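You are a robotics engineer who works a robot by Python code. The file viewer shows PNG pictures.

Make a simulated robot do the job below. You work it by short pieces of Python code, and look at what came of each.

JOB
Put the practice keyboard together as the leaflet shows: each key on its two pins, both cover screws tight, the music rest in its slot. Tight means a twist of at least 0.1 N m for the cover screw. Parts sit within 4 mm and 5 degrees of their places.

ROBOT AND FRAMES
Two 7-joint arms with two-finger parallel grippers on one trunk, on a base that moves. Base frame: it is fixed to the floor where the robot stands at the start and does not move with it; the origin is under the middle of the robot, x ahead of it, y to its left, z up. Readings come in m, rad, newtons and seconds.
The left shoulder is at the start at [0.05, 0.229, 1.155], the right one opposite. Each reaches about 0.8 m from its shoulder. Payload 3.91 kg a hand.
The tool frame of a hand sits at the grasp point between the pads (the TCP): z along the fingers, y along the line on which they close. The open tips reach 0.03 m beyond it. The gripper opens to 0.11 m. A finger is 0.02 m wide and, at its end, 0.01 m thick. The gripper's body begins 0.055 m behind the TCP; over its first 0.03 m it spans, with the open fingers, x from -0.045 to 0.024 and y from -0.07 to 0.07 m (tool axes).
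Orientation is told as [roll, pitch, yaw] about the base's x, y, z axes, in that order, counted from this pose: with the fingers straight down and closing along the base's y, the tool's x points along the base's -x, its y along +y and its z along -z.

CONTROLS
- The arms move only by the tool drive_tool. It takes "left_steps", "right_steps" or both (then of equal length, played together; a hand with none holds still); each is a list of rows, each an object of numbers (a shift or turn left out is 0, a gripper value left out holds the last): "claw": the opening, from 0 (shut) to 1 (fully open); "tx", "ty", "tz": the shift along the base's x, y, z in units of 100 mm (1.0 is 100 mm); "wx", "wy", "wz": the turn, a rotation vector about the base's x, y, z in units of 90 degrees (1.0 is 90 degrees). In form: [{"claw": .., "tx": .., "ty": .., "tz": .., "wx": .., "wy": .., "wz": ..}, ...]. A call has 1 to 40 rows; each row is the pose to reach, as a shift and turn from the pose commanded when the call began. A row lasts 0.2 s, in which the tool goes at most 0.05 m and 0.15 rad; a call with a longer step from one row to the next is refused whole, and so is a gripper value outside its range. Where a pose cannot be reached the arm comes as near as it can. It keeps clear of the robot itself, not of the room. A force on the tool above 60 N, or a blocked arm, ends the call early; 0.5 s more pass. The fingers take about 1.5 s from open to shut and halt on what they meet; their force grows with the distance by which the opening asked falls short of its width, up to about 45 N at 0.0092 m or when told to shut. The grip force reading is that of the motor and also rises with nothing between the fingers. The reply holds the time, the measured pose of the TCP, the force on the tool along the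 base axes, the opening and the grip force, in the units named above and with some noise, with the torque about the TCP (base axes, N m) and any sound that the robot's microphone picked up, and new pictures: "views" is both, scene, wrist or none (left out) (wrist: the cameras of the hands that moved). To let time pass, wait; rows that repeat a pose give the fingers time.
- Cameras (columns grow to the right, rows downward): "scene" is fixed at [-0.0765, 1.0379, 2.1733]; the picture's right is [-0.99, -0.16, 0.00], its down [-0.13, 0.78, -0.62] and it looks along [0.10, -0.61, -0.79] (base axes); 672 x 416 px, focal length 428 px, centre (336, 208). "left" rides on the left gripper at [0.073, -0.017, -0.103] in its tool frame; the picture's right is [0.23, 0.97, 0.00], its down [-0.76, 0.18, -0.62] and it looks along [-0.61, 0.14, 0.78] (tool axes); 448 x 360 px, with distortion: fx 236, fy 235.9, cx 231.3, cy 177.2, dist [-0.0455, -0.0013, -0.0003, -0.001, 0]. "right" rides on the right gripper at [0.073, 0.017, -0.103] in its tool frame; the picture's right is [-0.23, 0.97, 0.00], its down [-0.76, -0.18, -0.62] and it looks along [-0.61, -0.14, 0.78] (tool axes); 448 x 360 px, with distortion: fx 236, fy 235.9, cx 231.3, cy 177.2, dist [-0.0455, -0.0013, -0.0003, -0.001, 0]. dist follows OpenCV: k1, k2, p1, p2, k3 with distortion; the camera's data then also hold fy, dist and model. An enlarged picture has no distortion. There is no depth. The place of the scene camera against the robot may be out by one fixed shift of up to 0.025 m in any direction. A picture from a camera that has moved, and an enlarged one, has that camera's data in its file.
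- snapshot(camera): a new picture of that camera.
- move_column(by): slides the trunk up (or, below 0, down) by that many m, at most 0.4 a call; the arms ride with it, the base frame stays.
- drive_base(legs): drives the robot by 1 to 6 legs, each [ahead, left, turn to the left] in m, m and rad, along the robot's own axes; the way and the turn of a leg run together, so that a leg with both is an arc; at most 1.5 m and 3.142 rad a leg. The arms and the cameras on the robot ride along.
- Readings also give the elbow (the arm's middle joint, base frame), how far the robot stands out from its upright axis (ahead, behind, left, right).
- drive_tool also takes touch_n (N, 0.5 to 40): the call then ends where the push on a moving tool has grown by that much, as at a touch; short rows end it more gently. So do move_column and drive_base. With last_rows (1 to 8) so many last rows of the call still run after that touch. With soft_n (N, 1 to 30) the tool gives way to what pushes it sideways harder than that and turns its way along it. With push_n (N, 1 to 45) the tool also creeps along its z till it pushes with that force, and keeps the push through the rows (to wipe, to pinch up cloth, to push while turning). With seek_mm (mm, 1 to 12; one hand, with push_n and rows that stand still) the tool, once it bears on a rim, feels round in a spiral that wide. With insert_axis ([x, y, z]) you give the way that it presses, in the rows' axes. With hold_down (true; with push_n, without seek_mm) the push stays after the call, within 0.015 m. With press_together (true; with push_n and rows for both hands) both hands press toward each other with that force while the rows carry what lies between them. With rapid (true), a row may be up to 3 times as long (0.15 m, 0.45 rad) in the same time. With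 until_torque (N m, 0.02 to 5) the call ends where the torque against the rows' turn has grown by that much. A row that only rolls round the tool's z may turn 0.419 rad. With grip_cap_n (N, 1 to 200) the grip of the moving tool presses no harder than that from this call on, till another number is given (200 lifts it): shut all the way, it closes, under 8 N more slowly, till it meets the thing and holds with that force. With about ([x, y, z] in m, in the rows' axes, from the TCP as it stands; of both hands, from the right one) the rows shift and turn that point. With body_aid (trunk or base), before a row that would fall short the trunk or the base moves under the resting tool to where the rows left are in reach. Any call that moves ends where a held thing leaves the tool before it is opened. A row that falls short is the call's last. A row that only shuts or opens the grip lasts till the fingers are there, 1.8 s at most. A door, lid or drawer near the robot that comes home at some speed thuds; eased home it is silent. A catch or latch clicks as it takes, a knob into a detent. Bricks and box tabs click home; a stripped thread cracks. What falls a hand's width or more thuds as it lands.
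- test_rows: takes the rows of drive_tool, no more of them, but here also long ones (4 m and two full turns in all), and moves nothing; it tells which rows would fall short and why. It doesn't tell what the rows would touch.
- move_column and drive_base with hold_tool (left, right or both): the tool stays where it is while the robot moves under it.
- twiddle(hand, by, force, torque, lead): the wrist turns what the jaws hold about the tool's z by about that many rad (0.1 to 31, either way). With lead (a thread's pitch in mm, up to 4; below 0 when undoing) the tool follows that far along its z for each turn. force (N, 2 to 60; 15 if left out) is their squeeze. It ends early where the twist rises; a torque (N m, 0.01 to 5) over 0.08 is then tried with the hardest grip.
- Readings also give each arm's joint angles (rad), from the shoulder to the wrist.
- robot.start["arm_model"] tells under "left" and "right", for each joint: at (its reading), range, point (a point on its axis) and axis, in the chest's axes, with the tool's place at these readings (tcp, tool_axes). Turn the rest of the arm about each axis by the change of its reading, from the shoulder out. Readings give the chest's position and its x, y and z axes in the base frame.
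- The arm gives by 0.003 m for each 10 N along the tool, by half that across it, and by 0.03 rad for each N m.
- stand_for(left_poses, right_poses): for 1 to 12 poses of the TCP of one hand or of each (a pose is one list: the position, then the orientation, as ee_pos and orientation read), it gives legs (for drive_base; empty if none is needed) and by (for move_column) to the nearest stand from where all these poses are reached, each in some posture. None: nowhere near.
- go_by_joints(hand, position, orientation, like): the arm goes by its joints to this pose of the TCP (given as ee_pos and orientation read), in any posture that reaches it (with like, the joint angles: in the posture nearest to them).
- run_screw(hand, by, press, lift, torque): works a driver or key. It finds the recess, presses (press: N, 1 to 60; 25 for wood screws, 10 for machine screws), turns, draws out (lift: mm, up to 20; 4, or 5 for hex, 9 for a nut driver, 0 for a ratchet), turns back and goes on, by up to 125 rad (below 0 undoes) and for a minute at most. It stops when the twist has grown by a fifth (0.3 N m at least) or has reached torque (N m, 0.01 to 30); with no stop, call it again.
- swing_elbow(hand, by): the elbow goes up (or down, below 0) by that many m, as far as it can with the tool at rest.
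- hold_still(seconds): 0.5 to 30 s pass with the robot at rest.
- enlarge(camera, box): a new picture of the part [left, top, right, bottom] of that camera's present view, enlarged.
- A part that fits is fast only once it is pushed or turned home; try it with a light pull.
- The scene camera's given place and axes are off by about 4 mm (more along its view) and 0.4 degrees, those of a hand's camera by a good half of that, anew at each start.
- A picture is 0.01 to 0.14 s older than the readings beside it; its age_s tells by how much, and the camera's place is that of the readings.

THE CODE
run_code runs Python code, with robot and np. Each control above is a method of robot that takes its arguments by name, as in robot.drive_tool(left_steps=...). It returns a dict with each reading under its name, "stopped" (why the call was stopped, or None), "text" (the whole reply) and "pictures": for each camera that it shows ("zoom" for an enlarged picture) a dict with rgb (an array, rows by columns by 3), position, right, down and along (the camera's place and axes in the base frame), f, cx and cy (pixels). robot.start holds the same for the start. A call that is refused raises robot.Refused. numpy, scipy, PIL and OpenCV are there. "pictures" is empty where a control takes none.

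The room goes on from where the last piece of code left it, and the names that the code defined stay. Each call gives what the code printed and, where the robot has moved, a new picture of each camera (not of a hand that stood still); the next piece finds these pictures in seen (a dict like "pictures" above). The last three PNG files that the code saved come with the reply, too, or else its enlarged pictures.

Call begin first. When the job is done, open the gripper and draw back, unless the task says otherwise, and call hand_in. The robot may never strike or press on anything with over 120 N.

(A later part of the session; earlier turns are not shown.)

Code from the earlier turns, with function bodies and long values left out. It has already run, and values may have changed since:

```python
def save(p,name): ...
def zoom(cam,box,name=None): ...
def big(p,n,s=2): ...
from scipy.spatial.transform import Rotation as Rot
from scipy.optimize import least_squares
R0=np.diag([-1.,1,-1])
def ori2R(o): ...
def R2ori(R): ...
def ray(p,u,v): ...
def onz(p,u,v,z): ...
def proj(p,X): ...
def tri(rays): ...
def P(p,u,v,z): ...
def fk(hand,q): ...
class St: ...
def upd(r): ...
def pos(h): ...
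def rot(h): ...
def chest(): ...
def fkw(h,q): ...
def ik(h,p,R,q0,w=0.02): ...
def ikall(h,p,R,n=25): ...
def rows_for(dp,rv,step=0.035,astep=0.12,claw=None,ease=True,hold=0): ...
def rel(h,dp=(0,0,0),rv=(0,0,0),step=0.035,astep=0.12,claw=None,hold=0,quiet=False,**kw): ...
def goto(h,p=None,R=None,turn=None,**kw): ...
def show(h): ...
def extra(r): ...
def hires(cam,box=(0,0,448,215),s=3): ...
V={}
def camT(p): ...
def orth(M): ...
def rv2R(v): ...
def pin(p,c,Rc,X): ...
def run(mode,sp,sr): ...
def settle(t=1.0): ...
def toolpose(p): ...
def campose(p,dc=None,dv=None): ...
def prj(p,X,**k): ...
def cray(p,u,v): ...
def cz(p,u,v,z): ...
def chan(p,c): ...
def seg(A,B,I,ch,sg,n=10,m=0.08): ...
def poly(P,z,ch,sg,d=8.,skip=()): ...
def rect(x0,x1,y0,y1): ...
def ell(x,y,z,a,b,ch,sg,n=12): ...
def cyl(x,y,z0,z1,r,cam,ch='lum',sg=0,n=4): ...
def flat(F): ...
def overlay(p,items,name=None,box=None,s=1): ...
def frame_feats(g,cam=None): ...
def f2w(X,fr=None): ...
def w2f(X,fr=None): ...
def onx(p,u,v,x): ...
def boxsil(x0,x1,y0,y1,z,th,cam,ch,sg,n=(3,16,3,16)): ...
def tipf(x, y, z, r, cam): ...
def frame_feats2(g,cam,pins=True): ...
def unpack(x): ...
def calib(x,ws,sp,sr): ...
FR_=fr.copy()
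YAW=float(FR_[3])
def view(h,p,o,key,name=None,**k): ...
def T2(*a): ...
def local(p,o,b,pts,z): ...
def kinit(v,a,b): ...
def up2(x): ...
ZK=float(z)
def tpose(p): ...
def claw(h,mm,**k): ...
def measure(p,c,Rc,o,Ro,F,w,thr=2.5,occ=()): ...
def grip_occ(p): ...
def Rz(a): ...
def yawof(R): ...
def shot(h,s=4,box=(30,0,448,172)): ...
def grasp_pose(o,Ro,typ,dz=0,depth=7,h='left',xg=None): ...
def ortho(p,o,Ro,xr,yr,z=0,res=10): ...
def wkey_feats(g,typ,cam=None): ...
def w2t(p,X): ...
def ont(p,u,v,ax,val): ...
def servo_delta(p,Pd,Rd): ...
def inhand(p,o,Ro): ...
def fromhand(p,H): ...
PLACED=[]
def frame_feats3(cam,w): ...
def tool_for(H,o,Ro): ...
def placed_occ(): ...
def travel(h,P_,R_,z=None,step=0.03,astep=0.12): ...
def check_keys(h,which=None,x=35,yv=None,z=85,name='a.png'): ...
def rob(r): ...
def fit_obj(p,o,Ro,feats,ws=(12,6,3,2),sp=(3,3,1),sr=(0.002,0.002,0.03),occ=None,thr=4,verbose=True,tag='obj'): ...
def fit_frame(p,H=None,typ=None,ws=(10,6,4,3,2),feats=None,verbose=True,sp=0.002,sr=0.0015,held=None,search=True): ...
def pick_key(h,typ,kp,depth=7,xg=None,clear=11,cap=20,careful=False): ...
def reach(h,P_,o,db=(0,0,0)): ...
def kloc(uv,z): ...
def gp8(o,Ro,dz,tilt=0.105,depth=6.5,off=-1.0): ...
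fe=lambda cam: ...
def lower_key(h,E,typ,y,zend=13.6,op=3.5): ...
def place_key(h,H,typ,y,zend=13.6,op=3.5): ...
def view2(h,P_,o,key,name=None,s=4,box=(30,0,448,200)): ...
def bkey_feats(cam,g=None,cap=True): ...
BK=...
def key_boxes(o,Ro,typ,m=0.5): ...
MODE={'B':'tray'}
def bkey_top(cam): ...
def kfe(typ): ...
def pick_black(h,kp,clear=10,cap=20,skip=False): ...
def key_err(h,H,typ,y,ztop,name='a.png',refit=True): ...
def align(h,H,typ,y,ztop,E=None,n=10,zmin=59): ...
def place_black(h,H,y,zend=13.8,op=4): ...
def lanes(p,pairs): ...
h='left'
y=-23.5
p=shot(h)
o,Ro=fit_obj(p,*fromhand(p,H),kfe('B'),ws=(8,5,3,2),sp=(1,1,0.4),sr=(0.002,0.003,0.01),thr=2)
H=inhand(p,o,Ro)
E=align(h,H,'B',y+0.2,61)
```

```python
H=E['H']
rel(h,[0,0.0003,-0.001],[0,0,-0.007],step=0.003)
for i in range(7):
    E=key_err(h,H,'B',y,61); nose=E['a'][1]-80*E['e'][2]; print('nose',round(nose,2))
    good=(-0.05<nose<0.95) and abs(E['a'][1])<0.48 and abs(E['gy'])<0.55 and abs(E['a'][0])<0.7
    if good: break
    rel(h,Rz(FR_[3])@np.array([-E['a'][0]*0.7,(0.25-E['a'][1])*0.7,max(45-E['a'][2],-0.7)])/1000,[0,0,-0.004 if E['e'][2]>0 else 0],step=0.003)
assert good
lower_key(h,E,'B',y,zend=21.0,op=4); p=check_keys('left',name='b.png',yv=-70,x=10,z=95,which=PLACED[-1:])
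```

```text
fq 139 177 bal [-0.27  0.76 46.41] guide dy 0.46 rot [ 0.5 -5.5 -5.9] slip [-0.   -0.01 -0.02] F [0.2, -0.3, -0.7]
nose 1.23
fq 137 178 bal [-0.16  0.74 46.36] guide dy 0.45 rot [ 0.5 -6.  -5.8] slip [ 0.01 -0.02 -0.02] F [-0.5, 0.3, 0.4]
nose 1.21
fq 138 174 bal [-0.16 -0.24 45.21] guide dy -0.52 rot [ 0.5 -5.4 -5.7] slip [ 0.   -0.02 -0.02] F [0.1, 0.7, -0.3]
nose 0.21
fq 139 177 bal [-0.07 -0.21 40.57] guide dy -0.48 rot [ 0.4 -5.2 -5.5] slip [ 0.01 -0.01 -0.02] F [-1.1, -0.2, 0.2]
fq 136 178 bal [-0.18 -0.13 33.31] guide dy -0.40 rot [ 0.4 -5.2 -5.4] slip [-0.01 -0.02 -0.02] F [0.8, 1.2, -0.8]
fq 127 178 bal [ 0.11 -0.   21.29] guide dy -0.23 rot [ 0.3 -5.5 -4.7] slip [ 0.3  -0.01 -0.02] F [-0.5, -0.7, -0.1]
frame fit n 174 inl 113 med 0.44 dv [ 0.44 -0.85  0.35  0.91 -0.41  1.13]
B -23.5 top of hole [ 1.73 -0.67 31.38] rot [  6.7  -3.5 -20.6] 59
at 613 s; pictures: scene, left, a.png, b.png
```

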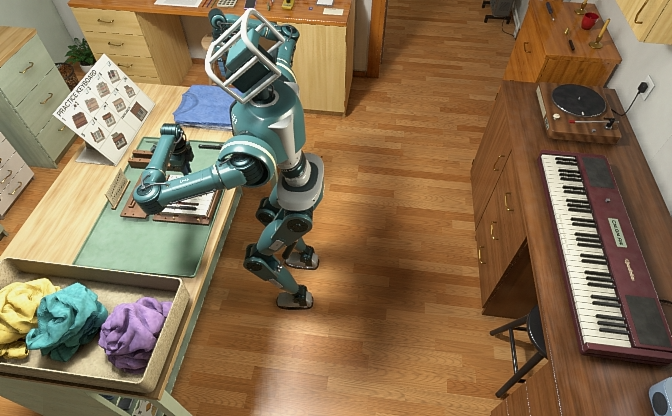

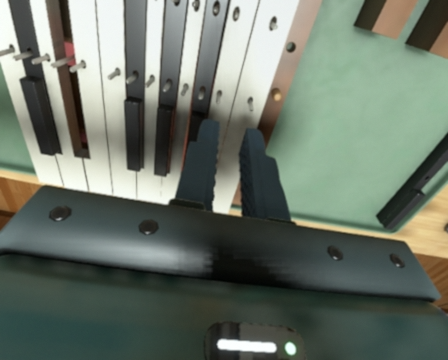

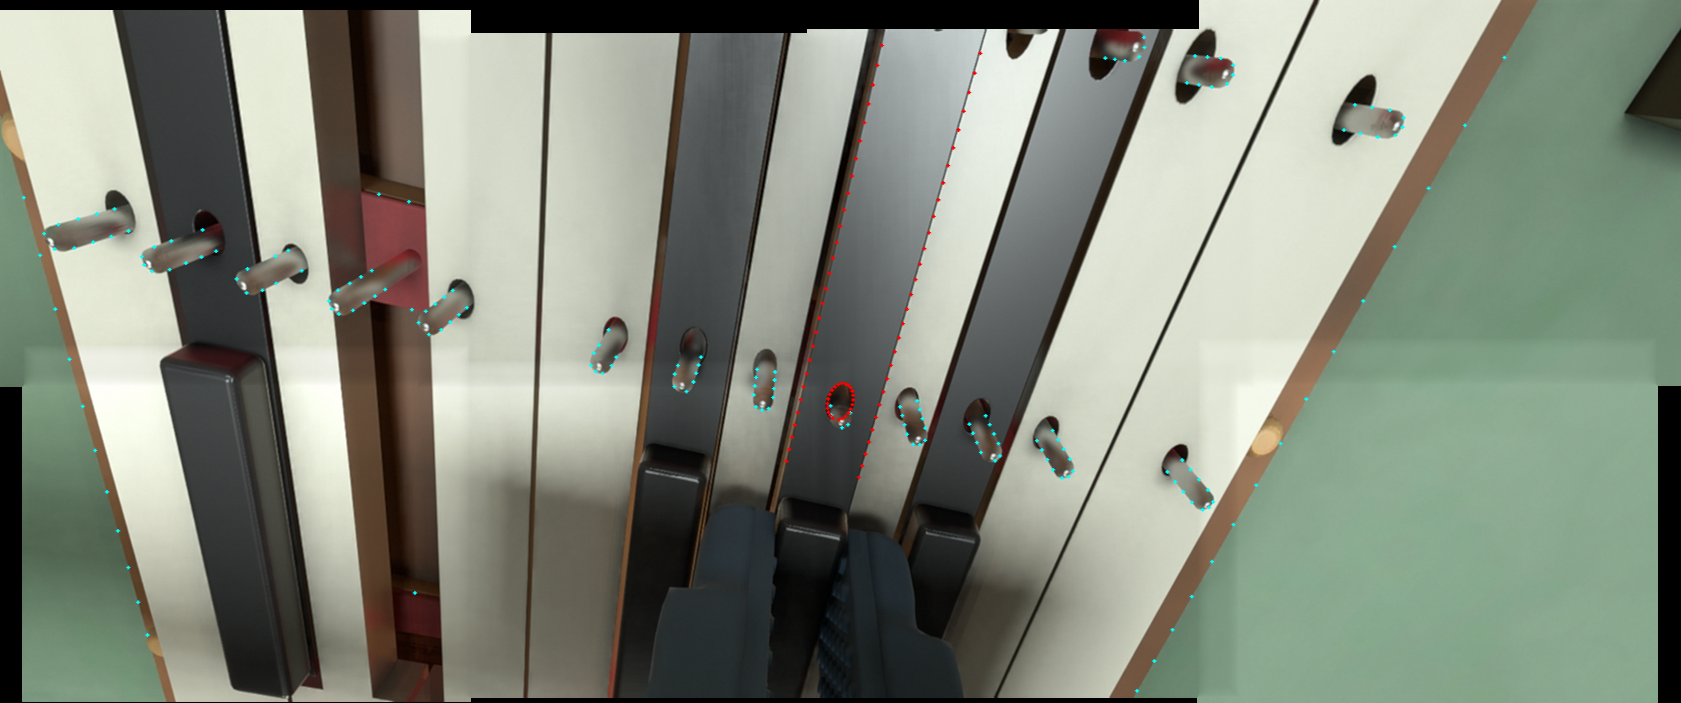

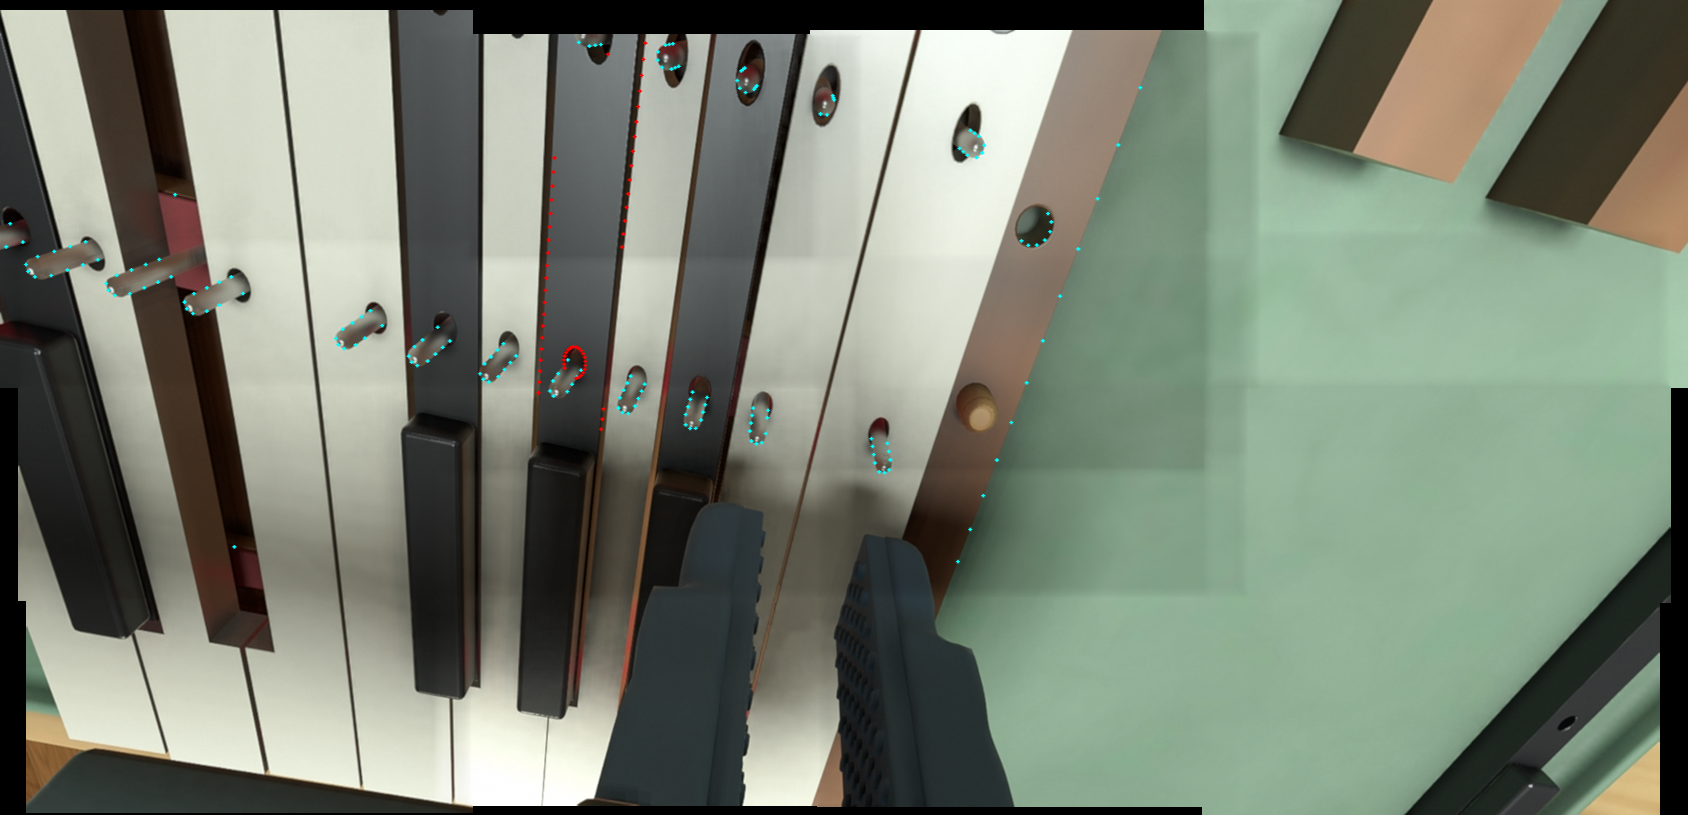

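```python
H=pick_black('left',BK['B4'])
place_black('left',H,47.0,zend=21.0); p=check_keys('left',name='b.png',yv=0,x=30,z=95,which=PLACED[-2:])
```

```text
obj fit n 99 inl 83 med 0.3 d [ 0.2   2.61 -0.25  0.51  0.58  3.24]
obj fit n 86 inl 62 med 0.34 d [-1.19 -1.71 -0.63  0.5   0.22 -2.13]
last move [  0.3652  -0.1183 -13.9499] [1.4499 0.2281 1.0643]
obj fit n 76 inl 50 med 0.28 d [-0.28  0.17 -1.29  0.22  0.19  3.85]
left pos [0.6292, -0.2565, 0.8692] ori [-0.005, 0.0, -3.082] F [0.5, -0.4, 0.6] M [0.0, 0.01, -0.03] open 0.0103 grip 19.2 q [1.344, -0.3, -1.702, 1.388, -1.773, 1.477, 1.723]
obj fit n 83 inl 69 med 0.24 d [-0.46 -0.08 -1.49  0.93  2.12  0.41]
in hand [27.7359  0.0781 31.916 ] [-3.8247 -2.1065 -1.4922]
obj fit n 82 inl 58 med 0.18 d [-0.05  0.05  0.7  -0.05 -0.02 -1.1 ]
in hand [27.691   0.0246 31.221 ] [-3.875  -2.0855 -0.3964]
fq 132 191 bal [-1.04  1.61 55.78] guide dy 1.70 rot [6.4 2.1 1.7] slip [ 0.01 -0.01 -0.03] F [0.8, -0.2, -0.6]
fq 127 197 bal [ 0.11  0.72 53.15] guide dy 0.82 rot [6.2 2.9 2. ] slip [ 0.01 -0.   -0.02] F [0.0, 0.0, -0.8]
fq 132 195 bal [ 0.19 -0.32 50.05] guide dy -0.23 rot [6.5 2.1 1.8] slip [ 0.01 -0.01 -0.03] F [0.0, 0.1, -0.6]
fq 126 193 bal [-0.01  0.69 47.27] guide dy 0.80 rot [6.3 2.4 2.1] slip [ 0.    0.   -0.01] F [0.3, -0.4, 0.1]
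fq 130 195 bal [ 0.1  -0.3  46.15] guide dy -0.20 rot [6.4 1.8 1.9] slip [ 0.02 -0.02 -0.03] F [0.4, -0.5, -0.3]
fq 129 201 bal [ 0.22 -0.16 40.95] guide dy -0.06 rot [6.  2.8 2. ] slip [ 0.01 -0.01 -0.02] F [-0.2, -0.3, -0.2]
fq 121 197 bal [ 0.04 -0.05 34.26] guide dy 0.03 rot [6.3 2.6 1.7] slip [ 0.02 -0.01 -0.03] F [0.0, 0.1, -0.1]
fq 134 194 bal [ 0.33 -0.12 20.77] guide dy -0.03 rot [5.8 2.6 1.9] slip [ 0.25 -0.02 -0.03] F [0.1, 0.4, -1.4]
frame fit n 247 inl 175 med 0.33 dv [ 0.92  0.13 -0.81  0.11  1.76 -0.23]
B -23.5 top of hole [ 1.55  2.2  37.36] rot [-24.4 -25.4   1.2] 85
B 47.0 top of hole [ 0.64  0.21 26.59] rot [-16.8  28.9  10.3] 125
at 649 s; pictures: scene, left, a.png, b.png
```

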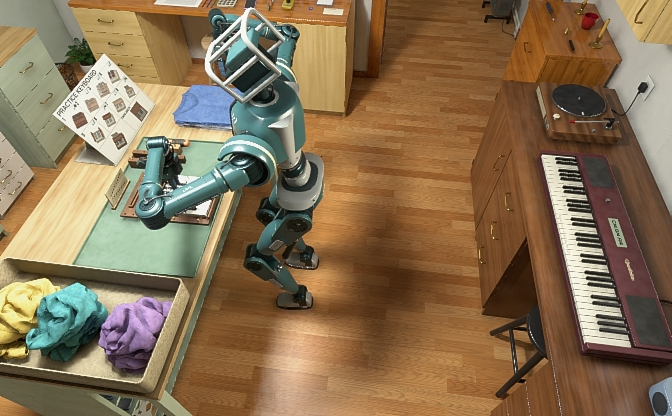

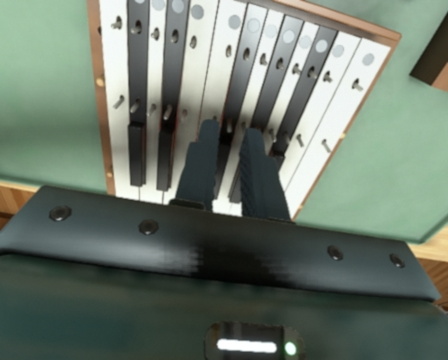

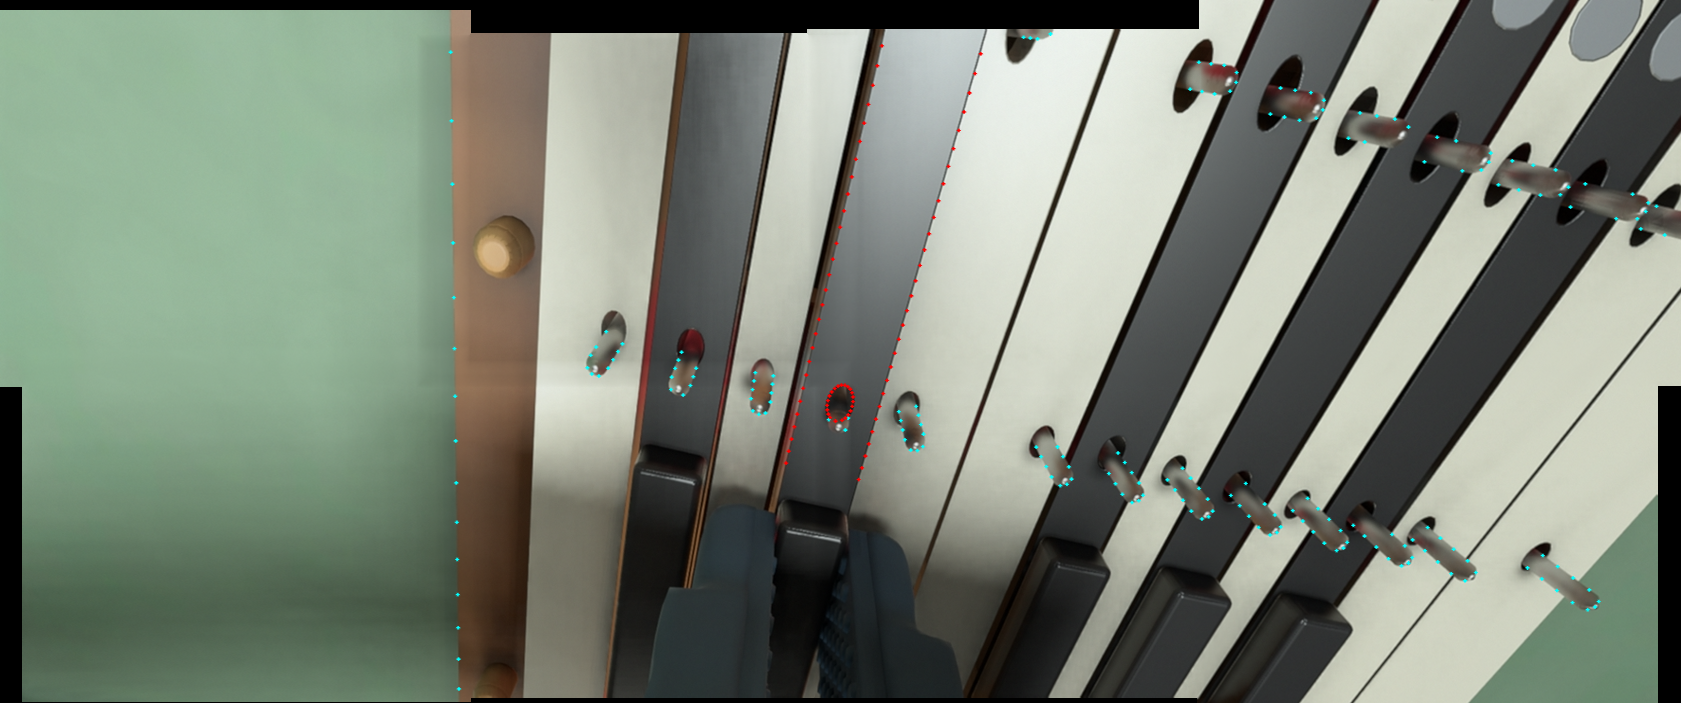

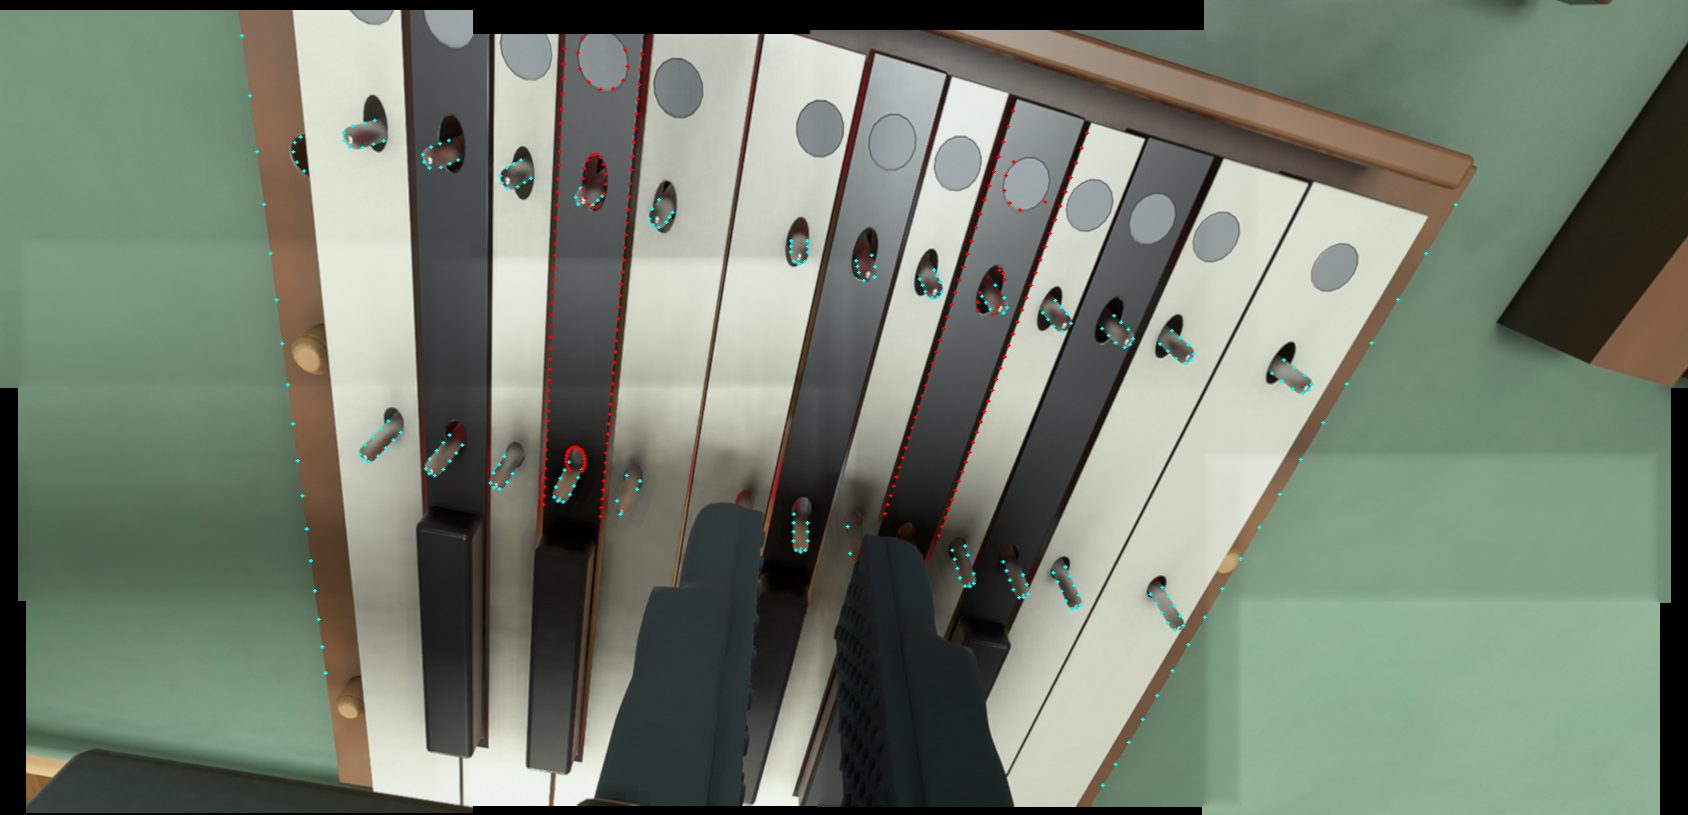

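```python
rel('left',[0,0,0.04])
claw('left',100)
goto('left',f2w([10,-80,130]),[0,0,YAW+np.pi/2])
Rv=Rz(YAW+np.pi/2)@rv2R([0,-0.45,0])@R0
goto('left',f2w([10,-85,105]),Rv); settle(); show('left')
p=hires('left',(30,0,448,200),4); fit_frame(p); V['side']=p
it=[]
for t,y in PLACED:
    X=[[22,y,27],[72,y,27],[89,y,27]]+([[6,y+5,36.3],[6,y-5,36.3],[-56.6,y+5,36.3],[-56.6,y-5,36.3]] if t=='B' else [[-100,y,27]])
    it.append((prj(p,f2w(X)),(255,0,0)))
overlay(p,it,'a.png');
```

```text
left pos [0.6765, -0.0345, 0.9461] ori [0.002, -0.448, 1.625] F [-0.1, 1.0, -0.7] M [0.0, 0.02, 0.0] open 0.1 grip 0.0 q [1.67, 0.131, -1.815, 1.754, -1.494, 1.772, 0.038]
frame fit n 242 inl 144 med 0.46 dv [ 0.02  0.83 -0.71  1.44  0.71  0.09]
at 656 s; pictures: scene, left, a.png
```

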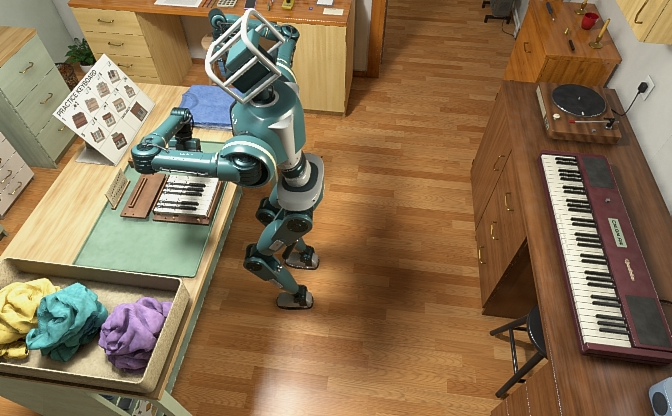

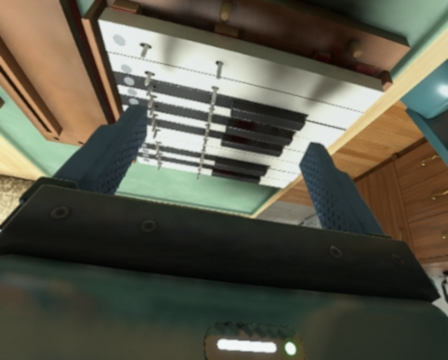

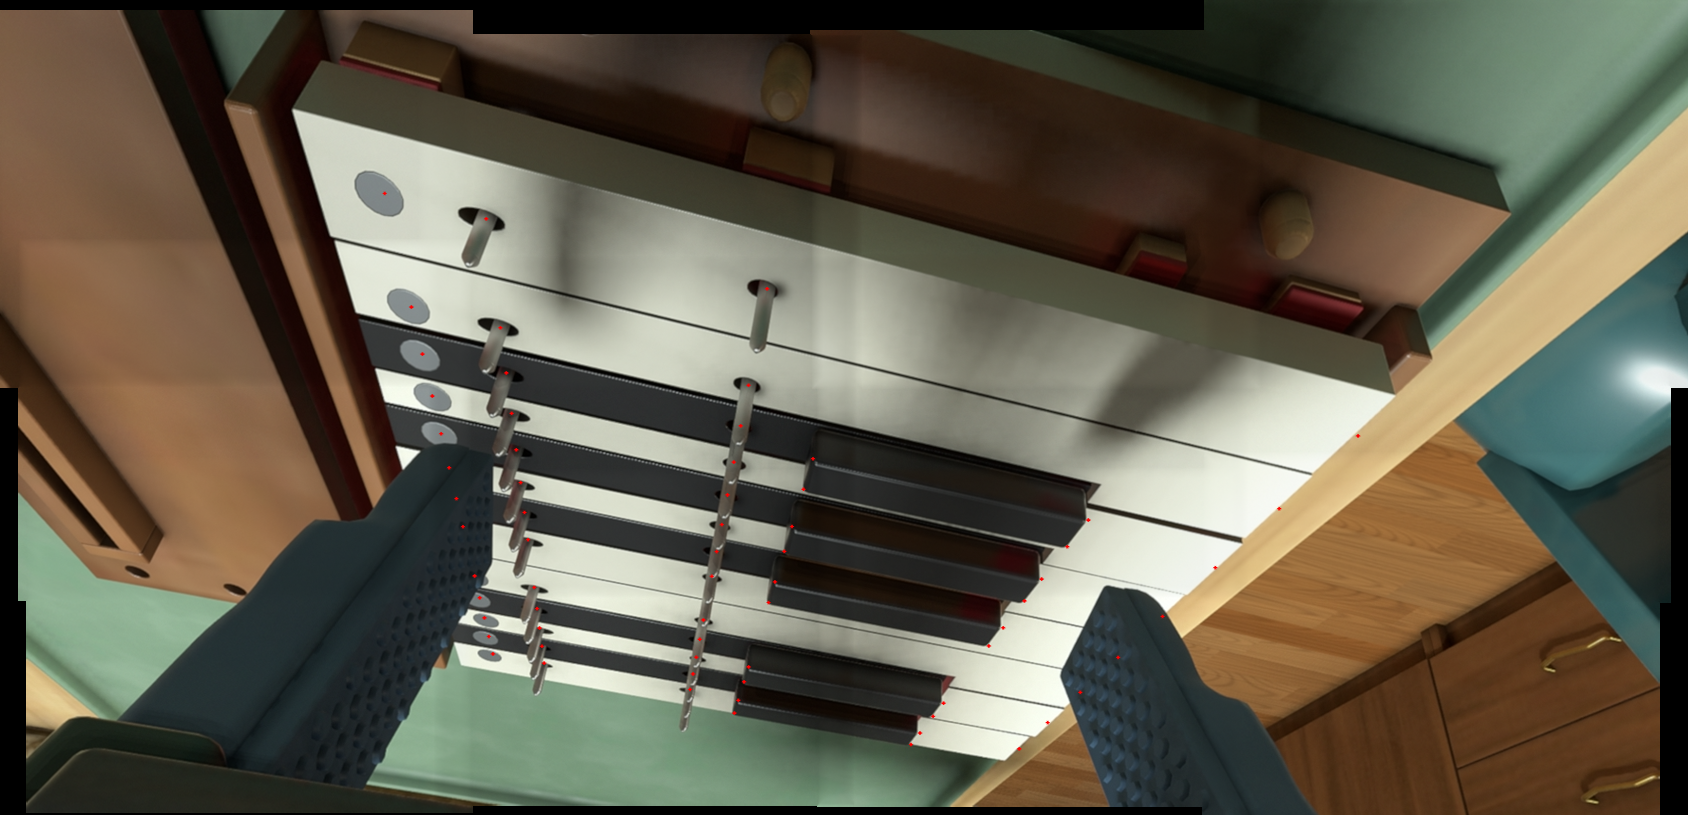

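```python
rel('left',[0,0,0.05]); goto('left',[0.72,-0.08,1.02],[0,0,YAW+np.pi/2])
view2('left',[0.80,-0.14,1.02],[0,0,YAW],'CA','a.png'); show('left')
view2('left',[0.84,-0.12,1.02],[0,0,YAW+np.pi/2],'CB','b.png'); show('left')
view2('left',[0.85,-0.12,1.02],[0,0,YAW+np.pi],'CC','c.png'); show('left')
```

```text
left pos [0.7982, -0.1392, 1.0211] ori [0.004, 0.003, 0.057] F [1.0, -0.4, -0.3] M [0.0, 0.02, 0.03] open 0.1 grip 0.1 q [1.703, -0.024, -1.604, 1.173, -1.435, 1.592, -1.937]
left pos [0.8401, -0.1194, 1.0212] ori [0.0, 0.0, 1.628] F [0.2, 0.3, 0.1] M [0.01, -0.02, 0.01] open 0.1 grip 0.0 q [1.738, -0.051, -1.689, 0.986, -1.363, 1.557, -0.538]
left pos [0.8494, -0.1201, 1.0199] ori [-0.006, -0.004, -3.087] F [-0.1, -0.7, -1.7] M [-0.03, 0.0, 0.01] open 0.1 grip 0.1 q [1.761, -0.094, -1.758, 0.892, -1.295, 1.539, 0.967]
at 670 s; pictures: scene, left, a.png, b.png, c.png
```

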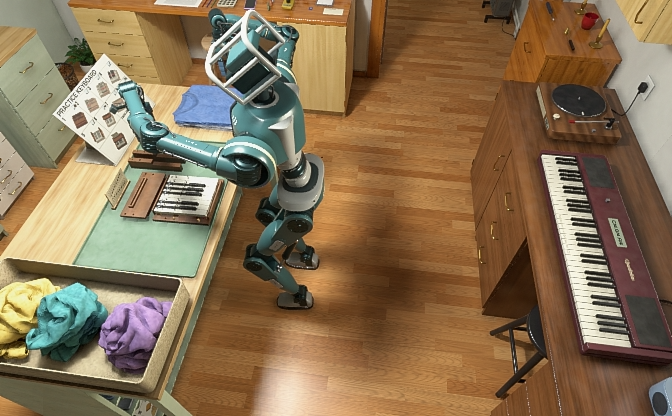

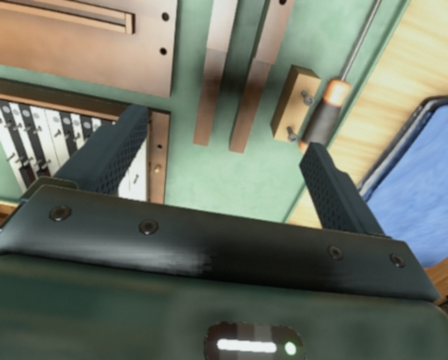

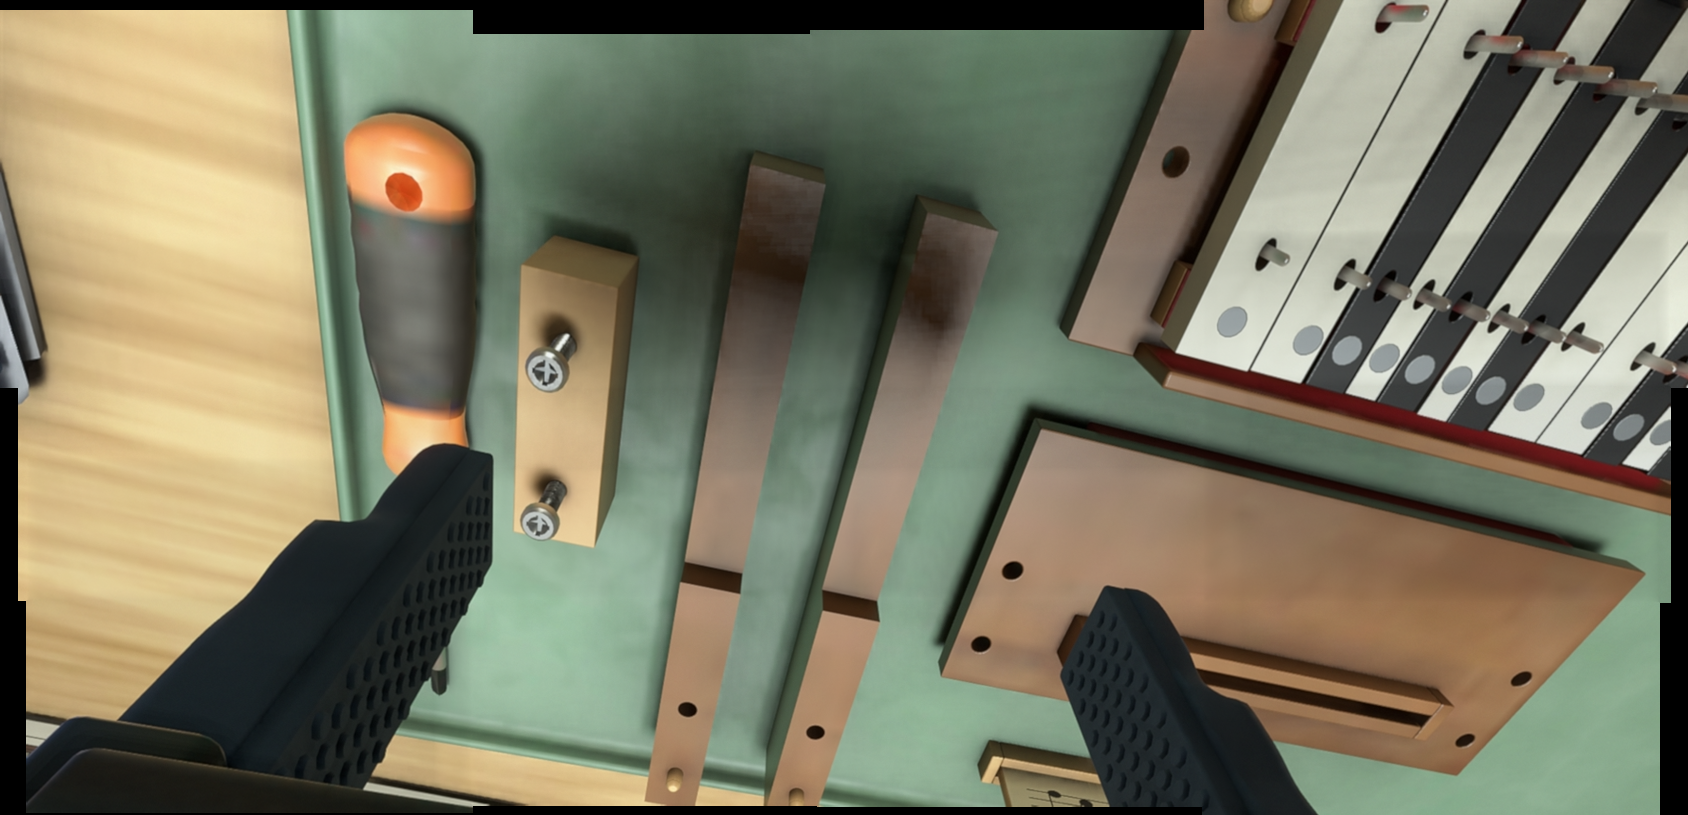

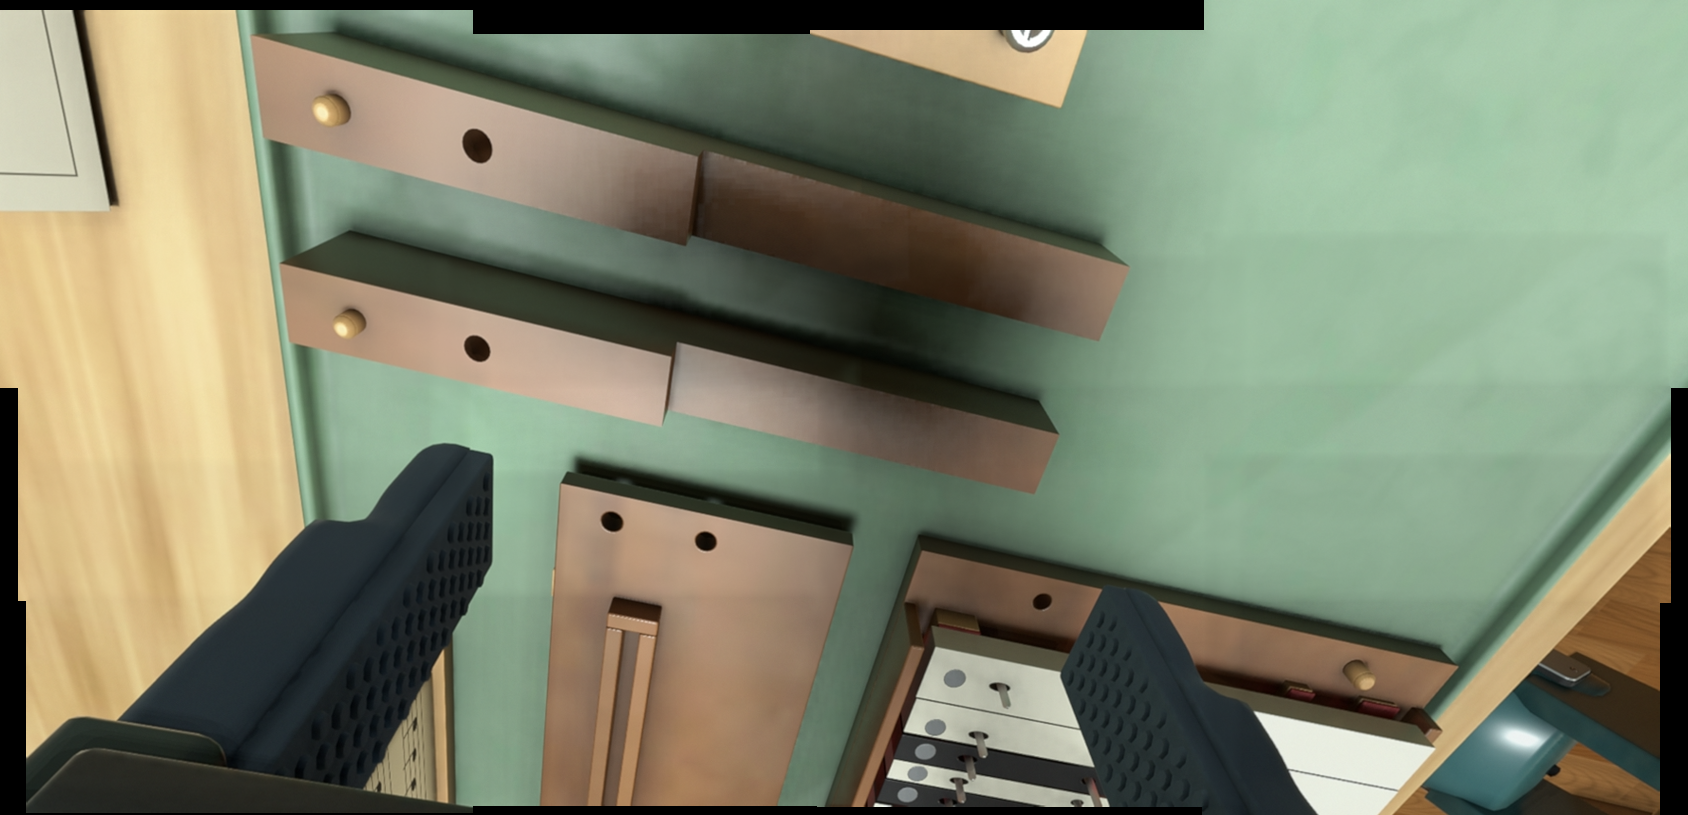

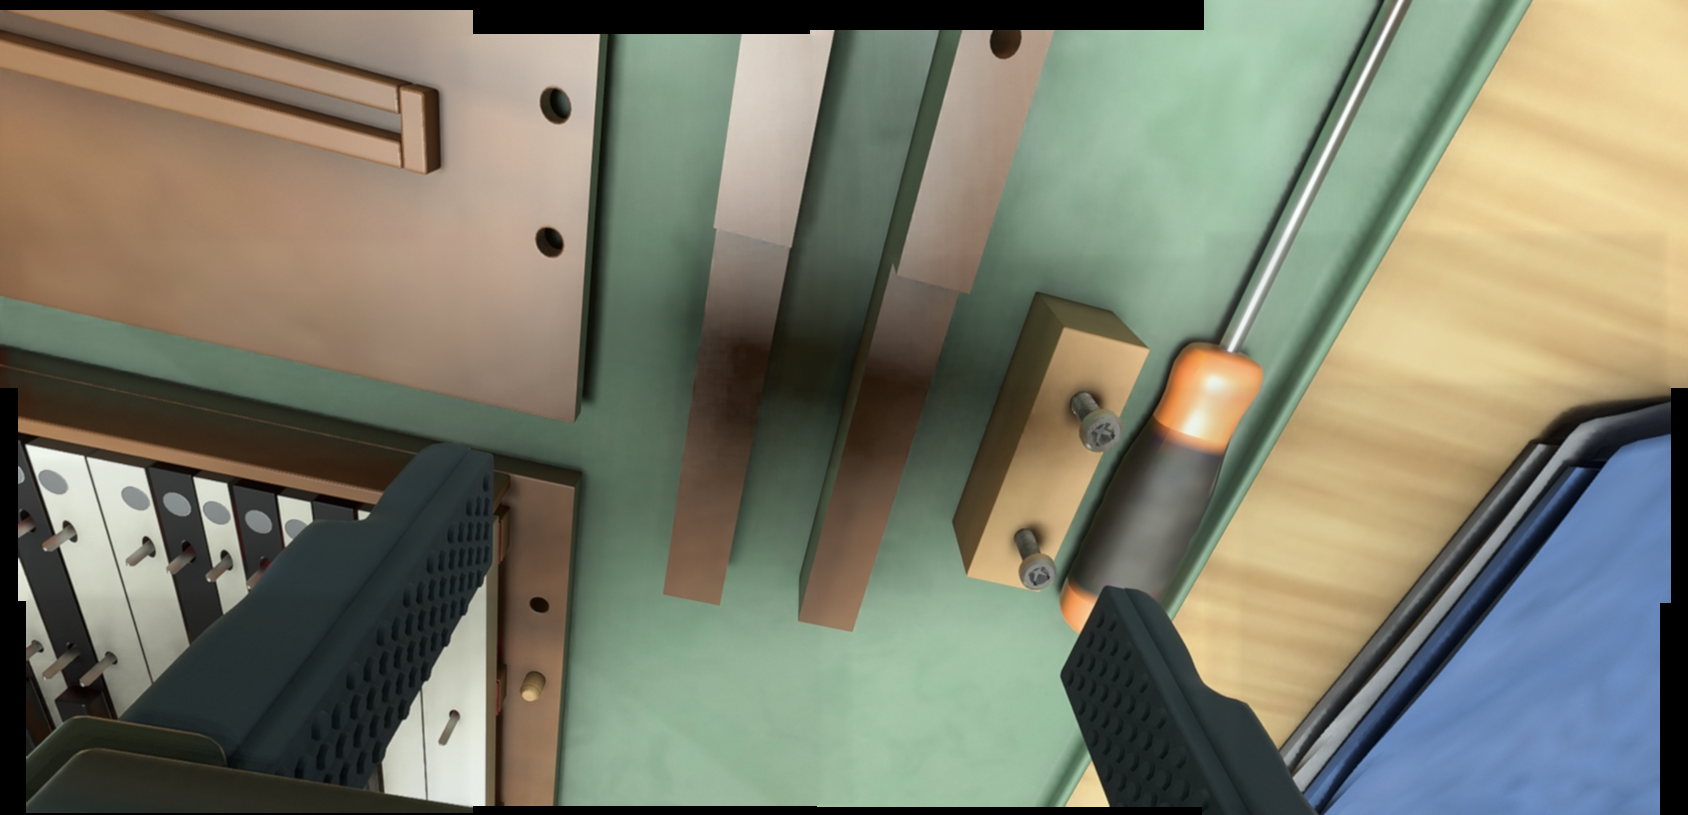

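```python
ZT=ZK-0.014
for n,a in dict(c1hole=('CA',(815,732),'CB',(477,348)),c2hole=('CA',(687,710),'CB',(477,146),'CC',(1005,42)),c1FR=('CA',(927,210),'CB',(1058,435),'CC',(719,605)),c1FL=('CA',(997,231),'CB',(1035,494),'CC',(663,594)),
   c2FR=('CA',(751,165),'CB',(1129,266),'CC',(852,631)),c2FL=('CA',(825,185),'CB',(1099,341),'CC',(799,621)),c1SL=('CA',(879,621),'CB',(662,426),'CC',(713,228)),
   scrA=('CA',(546,373),'CC',(1039,575)),scrB=('CA',(539,525),'CC',(1102,434)),blk1=('CA',(521,265),'CC',(1040,592)),blk2=('CA',(616,287),'CC',(967,576),'CB',(1062,107)),blk3=('CA',(595,547),'CC',(1063,328)),blk4=('CA',(514,531),'CC',(1148,350))).items():
    X,e=T2(*a); print(n,X,round((X[2]-ZT)*1000,1),e)
GC=np.array([-110,110,10,30,44,10,60,3.25,92.])
def cheek_feats(cam,g=None,ch='red'):
    x0,x1,hw,h1,h2,xs,xh,r,xd=GC if g is None else g; F=[]
    for s in (1,-1):
        F+=[seg([x0,s*hw,h1],[xs,s*hw,h1],[0,-s,0],'rgb',0,24,0.04),seg([xs,s*hw,h2],[x1,s*hw,h2],[0,-s,0],'rgb',0,24,0.04)]
    F+=[seg([x0,-hw,h1],[x0,hw,h1],[1,0,0],'rgb',0,6,.15),seg([x1,-hw,h2],[x1,hw,h2],[-1,0,0],'rgb',0,6,.15),seg([xs,-hw,h2],[xs,hw,h2],[1,0,0],'rgb',0,6,.15),ell(xh,0,h2,r,r,'lum',-1,20)]
    return F
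CH={}
for k,(a,b,c) in dict(C1=(('CA',(815,732),'CB',(477,348)),('CA',(927,210),'CB',(1058,435),'CC',(719,605)),('CA',(997,231),'CB',(1035,494),'CC',(663,594))),C2=(('CA',(687,710),'CB',(477,146),'CC',(1005,42)),('CA',(751,165),'CB',(1129,266),'CC',(852,631)),('CA',(825,185),'CB',(1099,341),'CC',(799,621)))).items():
    hh=T2(*a)[0]; f_=(T2(*b)[0]+T2(*c)[0])/2; d=(hh-f_)[:2]; print(np.linalg.norm(d)); d/=np.linalg.norm(d); CH[k]=np.r_[hh[:2]-0.06*d,ZT,np.arctan2(d[1],d[0])]; print(CH[k])
```

```text
c1hole [ 0.9256 -0.0957  0.8726] 45.9 [0.4 0.4]
c2hole [ 0.9273 -0.1437  0.8746] 47.9 [0.6 0.6 0.3]
c1FR [ 0.7571 -0.1154  0.8582] 31.5 [0.2 0.1 0.3]
c1FL [ 0.7561 -0.0959  0.859 ] 32.3 [0.5 0.5 0.6]
c2FR [ 0.7602 -0.163   0.8587] 32.0 [0.6 0.6 0.2]
c2FL [ 0.7591 -0.1435  0.8593] 32.6 [0.7 0.5 0.5]
c1SL [ 0.873  -0.0893  0.8732] 46.5 [0.5 0.3 0.2]
scrA [ 0.8152 -0.2013  0.8928] 66.2 [0.2 0.2]
scrB [ 0.8585 -0.1986  0.8932] 66.5 [0.2 0.2]
blk1 [ 0.7983 -0.2152  0.8685] 41.8 [0.3 0.3]
blk2 [ 0.7964 -0.1904  0.8677] 41.0 [0.3 0.3 0.5]
blk3 [ 0.8751 -0.185   0.8686] 42.0 [0.3 0.3]
blk4 [ 0.8765 -0.2101  0.8688] 42.1 [0.1 0.1]
0.16926275521366313
[ 0.8657 -0.0993  0.8267  0.0586]
0.16794930844651226
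[ 0.8674 -0.1471  0.8267  0.0572]
at 670 s; pictures: none, as the robot has not moved
```

```python
def refine_model(feats,g0,inst,ws=(8,4,3,2),sg=2.0,thr=3,fix=()):
    # inst: list of (picture,o,Ro); per-instance pose freedom plus shared sizes
    g=np.array(g0,float); n=len(g); poses=[(o,R) for _,o,R in inst]; S=np.full(n,float(sg)); S[list(fix)]=1e-3
    for w in ws:
        M=[]
        for (p,_,_),(o,R) in zip(inst,poses):
            c,Rc=campose(p); cam=(c-o)@R*1000; F=feats(cam,g); q,nn,ok=measure(p,c,Rc,o,R,F,w,thr=thr,occ=grip_occ(p)); X=flat(F)[0]
            J=np.stack([(flat(feats(cam,g+0.01*np.eye(n)[j]))[0]-X)/0.01 for j in range(n)],-1); M.append((q[ok],nn[ok],X[ok],J[ok],c,Rc))
        def f(x):
            res=[(g+x[:n]-g0)/S]
            for i,(q,nn,X,J,c,Rc) in enumerate(M):
                d=x[n+6*i:n+6*i+6]; o,R=poses[i]; o1=o+R@d[:3]/1000; R1=R@rv2R(d[3:]/1000)
                res+=[rob(np.sum((pin(inst[i][0],c,Rc,o1+(X+J@x[:n])@R1.T/1000)-q)*nn,1)/(0.45 if w<5 else w/4)),(o1-inst[i][1])*1000/[3,3,1.0],Rot.from_matrix(inst[i][2].T@R1).as_rotvec()/[0.0015,0.0015,0.02]]
            return np.concatenate(res)
        x=least_squares(f,np.zeros(n+6*len(inst))).x; g=g+x[:n]
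        poses=[(o+R@x[n+6*i:n+6*i+3]/1000,R@rv2R(x[n+6*i+3:n+6*i+6]/1000)) for i,(o,R) in enumerate(poses)]
    return g,poses
GC=np.array([-110,110,10,32,46,8,60,3.25,92.])
inst=[(V[v],CH[k][:3],Rz(CH[k][3])) for k in CH for v in ('CA','CB','CC')]
g,poses=refine_model(cheek_feats,GC,inst,ws=(12,8,4,3,2),fix=(3,6,8)); print(g.round(2))
for o,R in poses: print(o,yawof(R))
p=V['CB']; overlay(p,[(prj(p,o+flat(cheek_feats(None,g))[0]@R.T/1000),(0,255,255)) for o,R in (poses[1],poses[4])],'a.png',box=(230,0,1160,520),s=1.7)
for xg in (0,30):
  for yw_ in (YAW,YAW+np.pi):
    print(xg,yw_,reach('left',CH['C1'][:3]+[xg/1000,0,0.06],[0,0,yw_]),reach('left',CH['C2'][:3]+[xg/1000,0,0.06],[0,0,yw_]))
```

```text
[-108.98  109.65    9.97   32.     45.91    8.28   60.      3.4    92.  ]
[ 0.8655 -0.0989  0.8272] 0.057449204351014645
[ 0.8654 -0.0998  0.8273] 0.05682661168730908
[ 0.8652 -0.0998  0.8257] 0.056067614342578176
[ 0.8683 -0.1465  0.8271] 0.05790073049513747
[ 0.8681 -0.1474  0.8273] 0.0571003271966928
[ 0.8677 -0.1475  0.8254] 0.055928716028991195
0 0.05747336442050311 (array([ 1.46, -0.07, -1.69,  0.82, -1.58,  1.41, -2.23]), np.float64(0.0), np.float64(0.0)) (array([ 1.43, -0.28, -1.64,  0.54, -1.61,  1.44, -2.3 ]), np.float64(0.0), np.float64(0.0))
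0 3.199066018010296 (array([ 1.46, -0.07, -1.69,  0.82, -1.58,  1.42,  0.91]), np.float64(0.0), np.float64(0.0)) (array([ 1.43, -0.28, -1.64,  0.54, -1.62,  1.44,  0.84]), np.float64(0.0), np.float64(0.0))
30 0.05747336442050311 (array([ 1.43, -0.22, -1.63,  0.47, -1.61,  1.44, -2.43]), np.float64(0.0), np.float64(0.0)) (array([ 1.41, -0.4 , -1.57,  0.24, -1.67,  1.41, -2.48]), np.float64(0.0076), np.float64(0.035))
30 3.199066018010296 (array([ 1.43, -0.22, -1.63,  0.47, -1.61,  1.44,  0.71]), np.float64(0.0), np.float64(0.0)) (array([ 1.41, -0.4 , -1.57,  0.24, -1.67,  1.41,  0.66]), np.float64(0.0076), np.float64(0.036))
at 670 s; pictures: a.png
```

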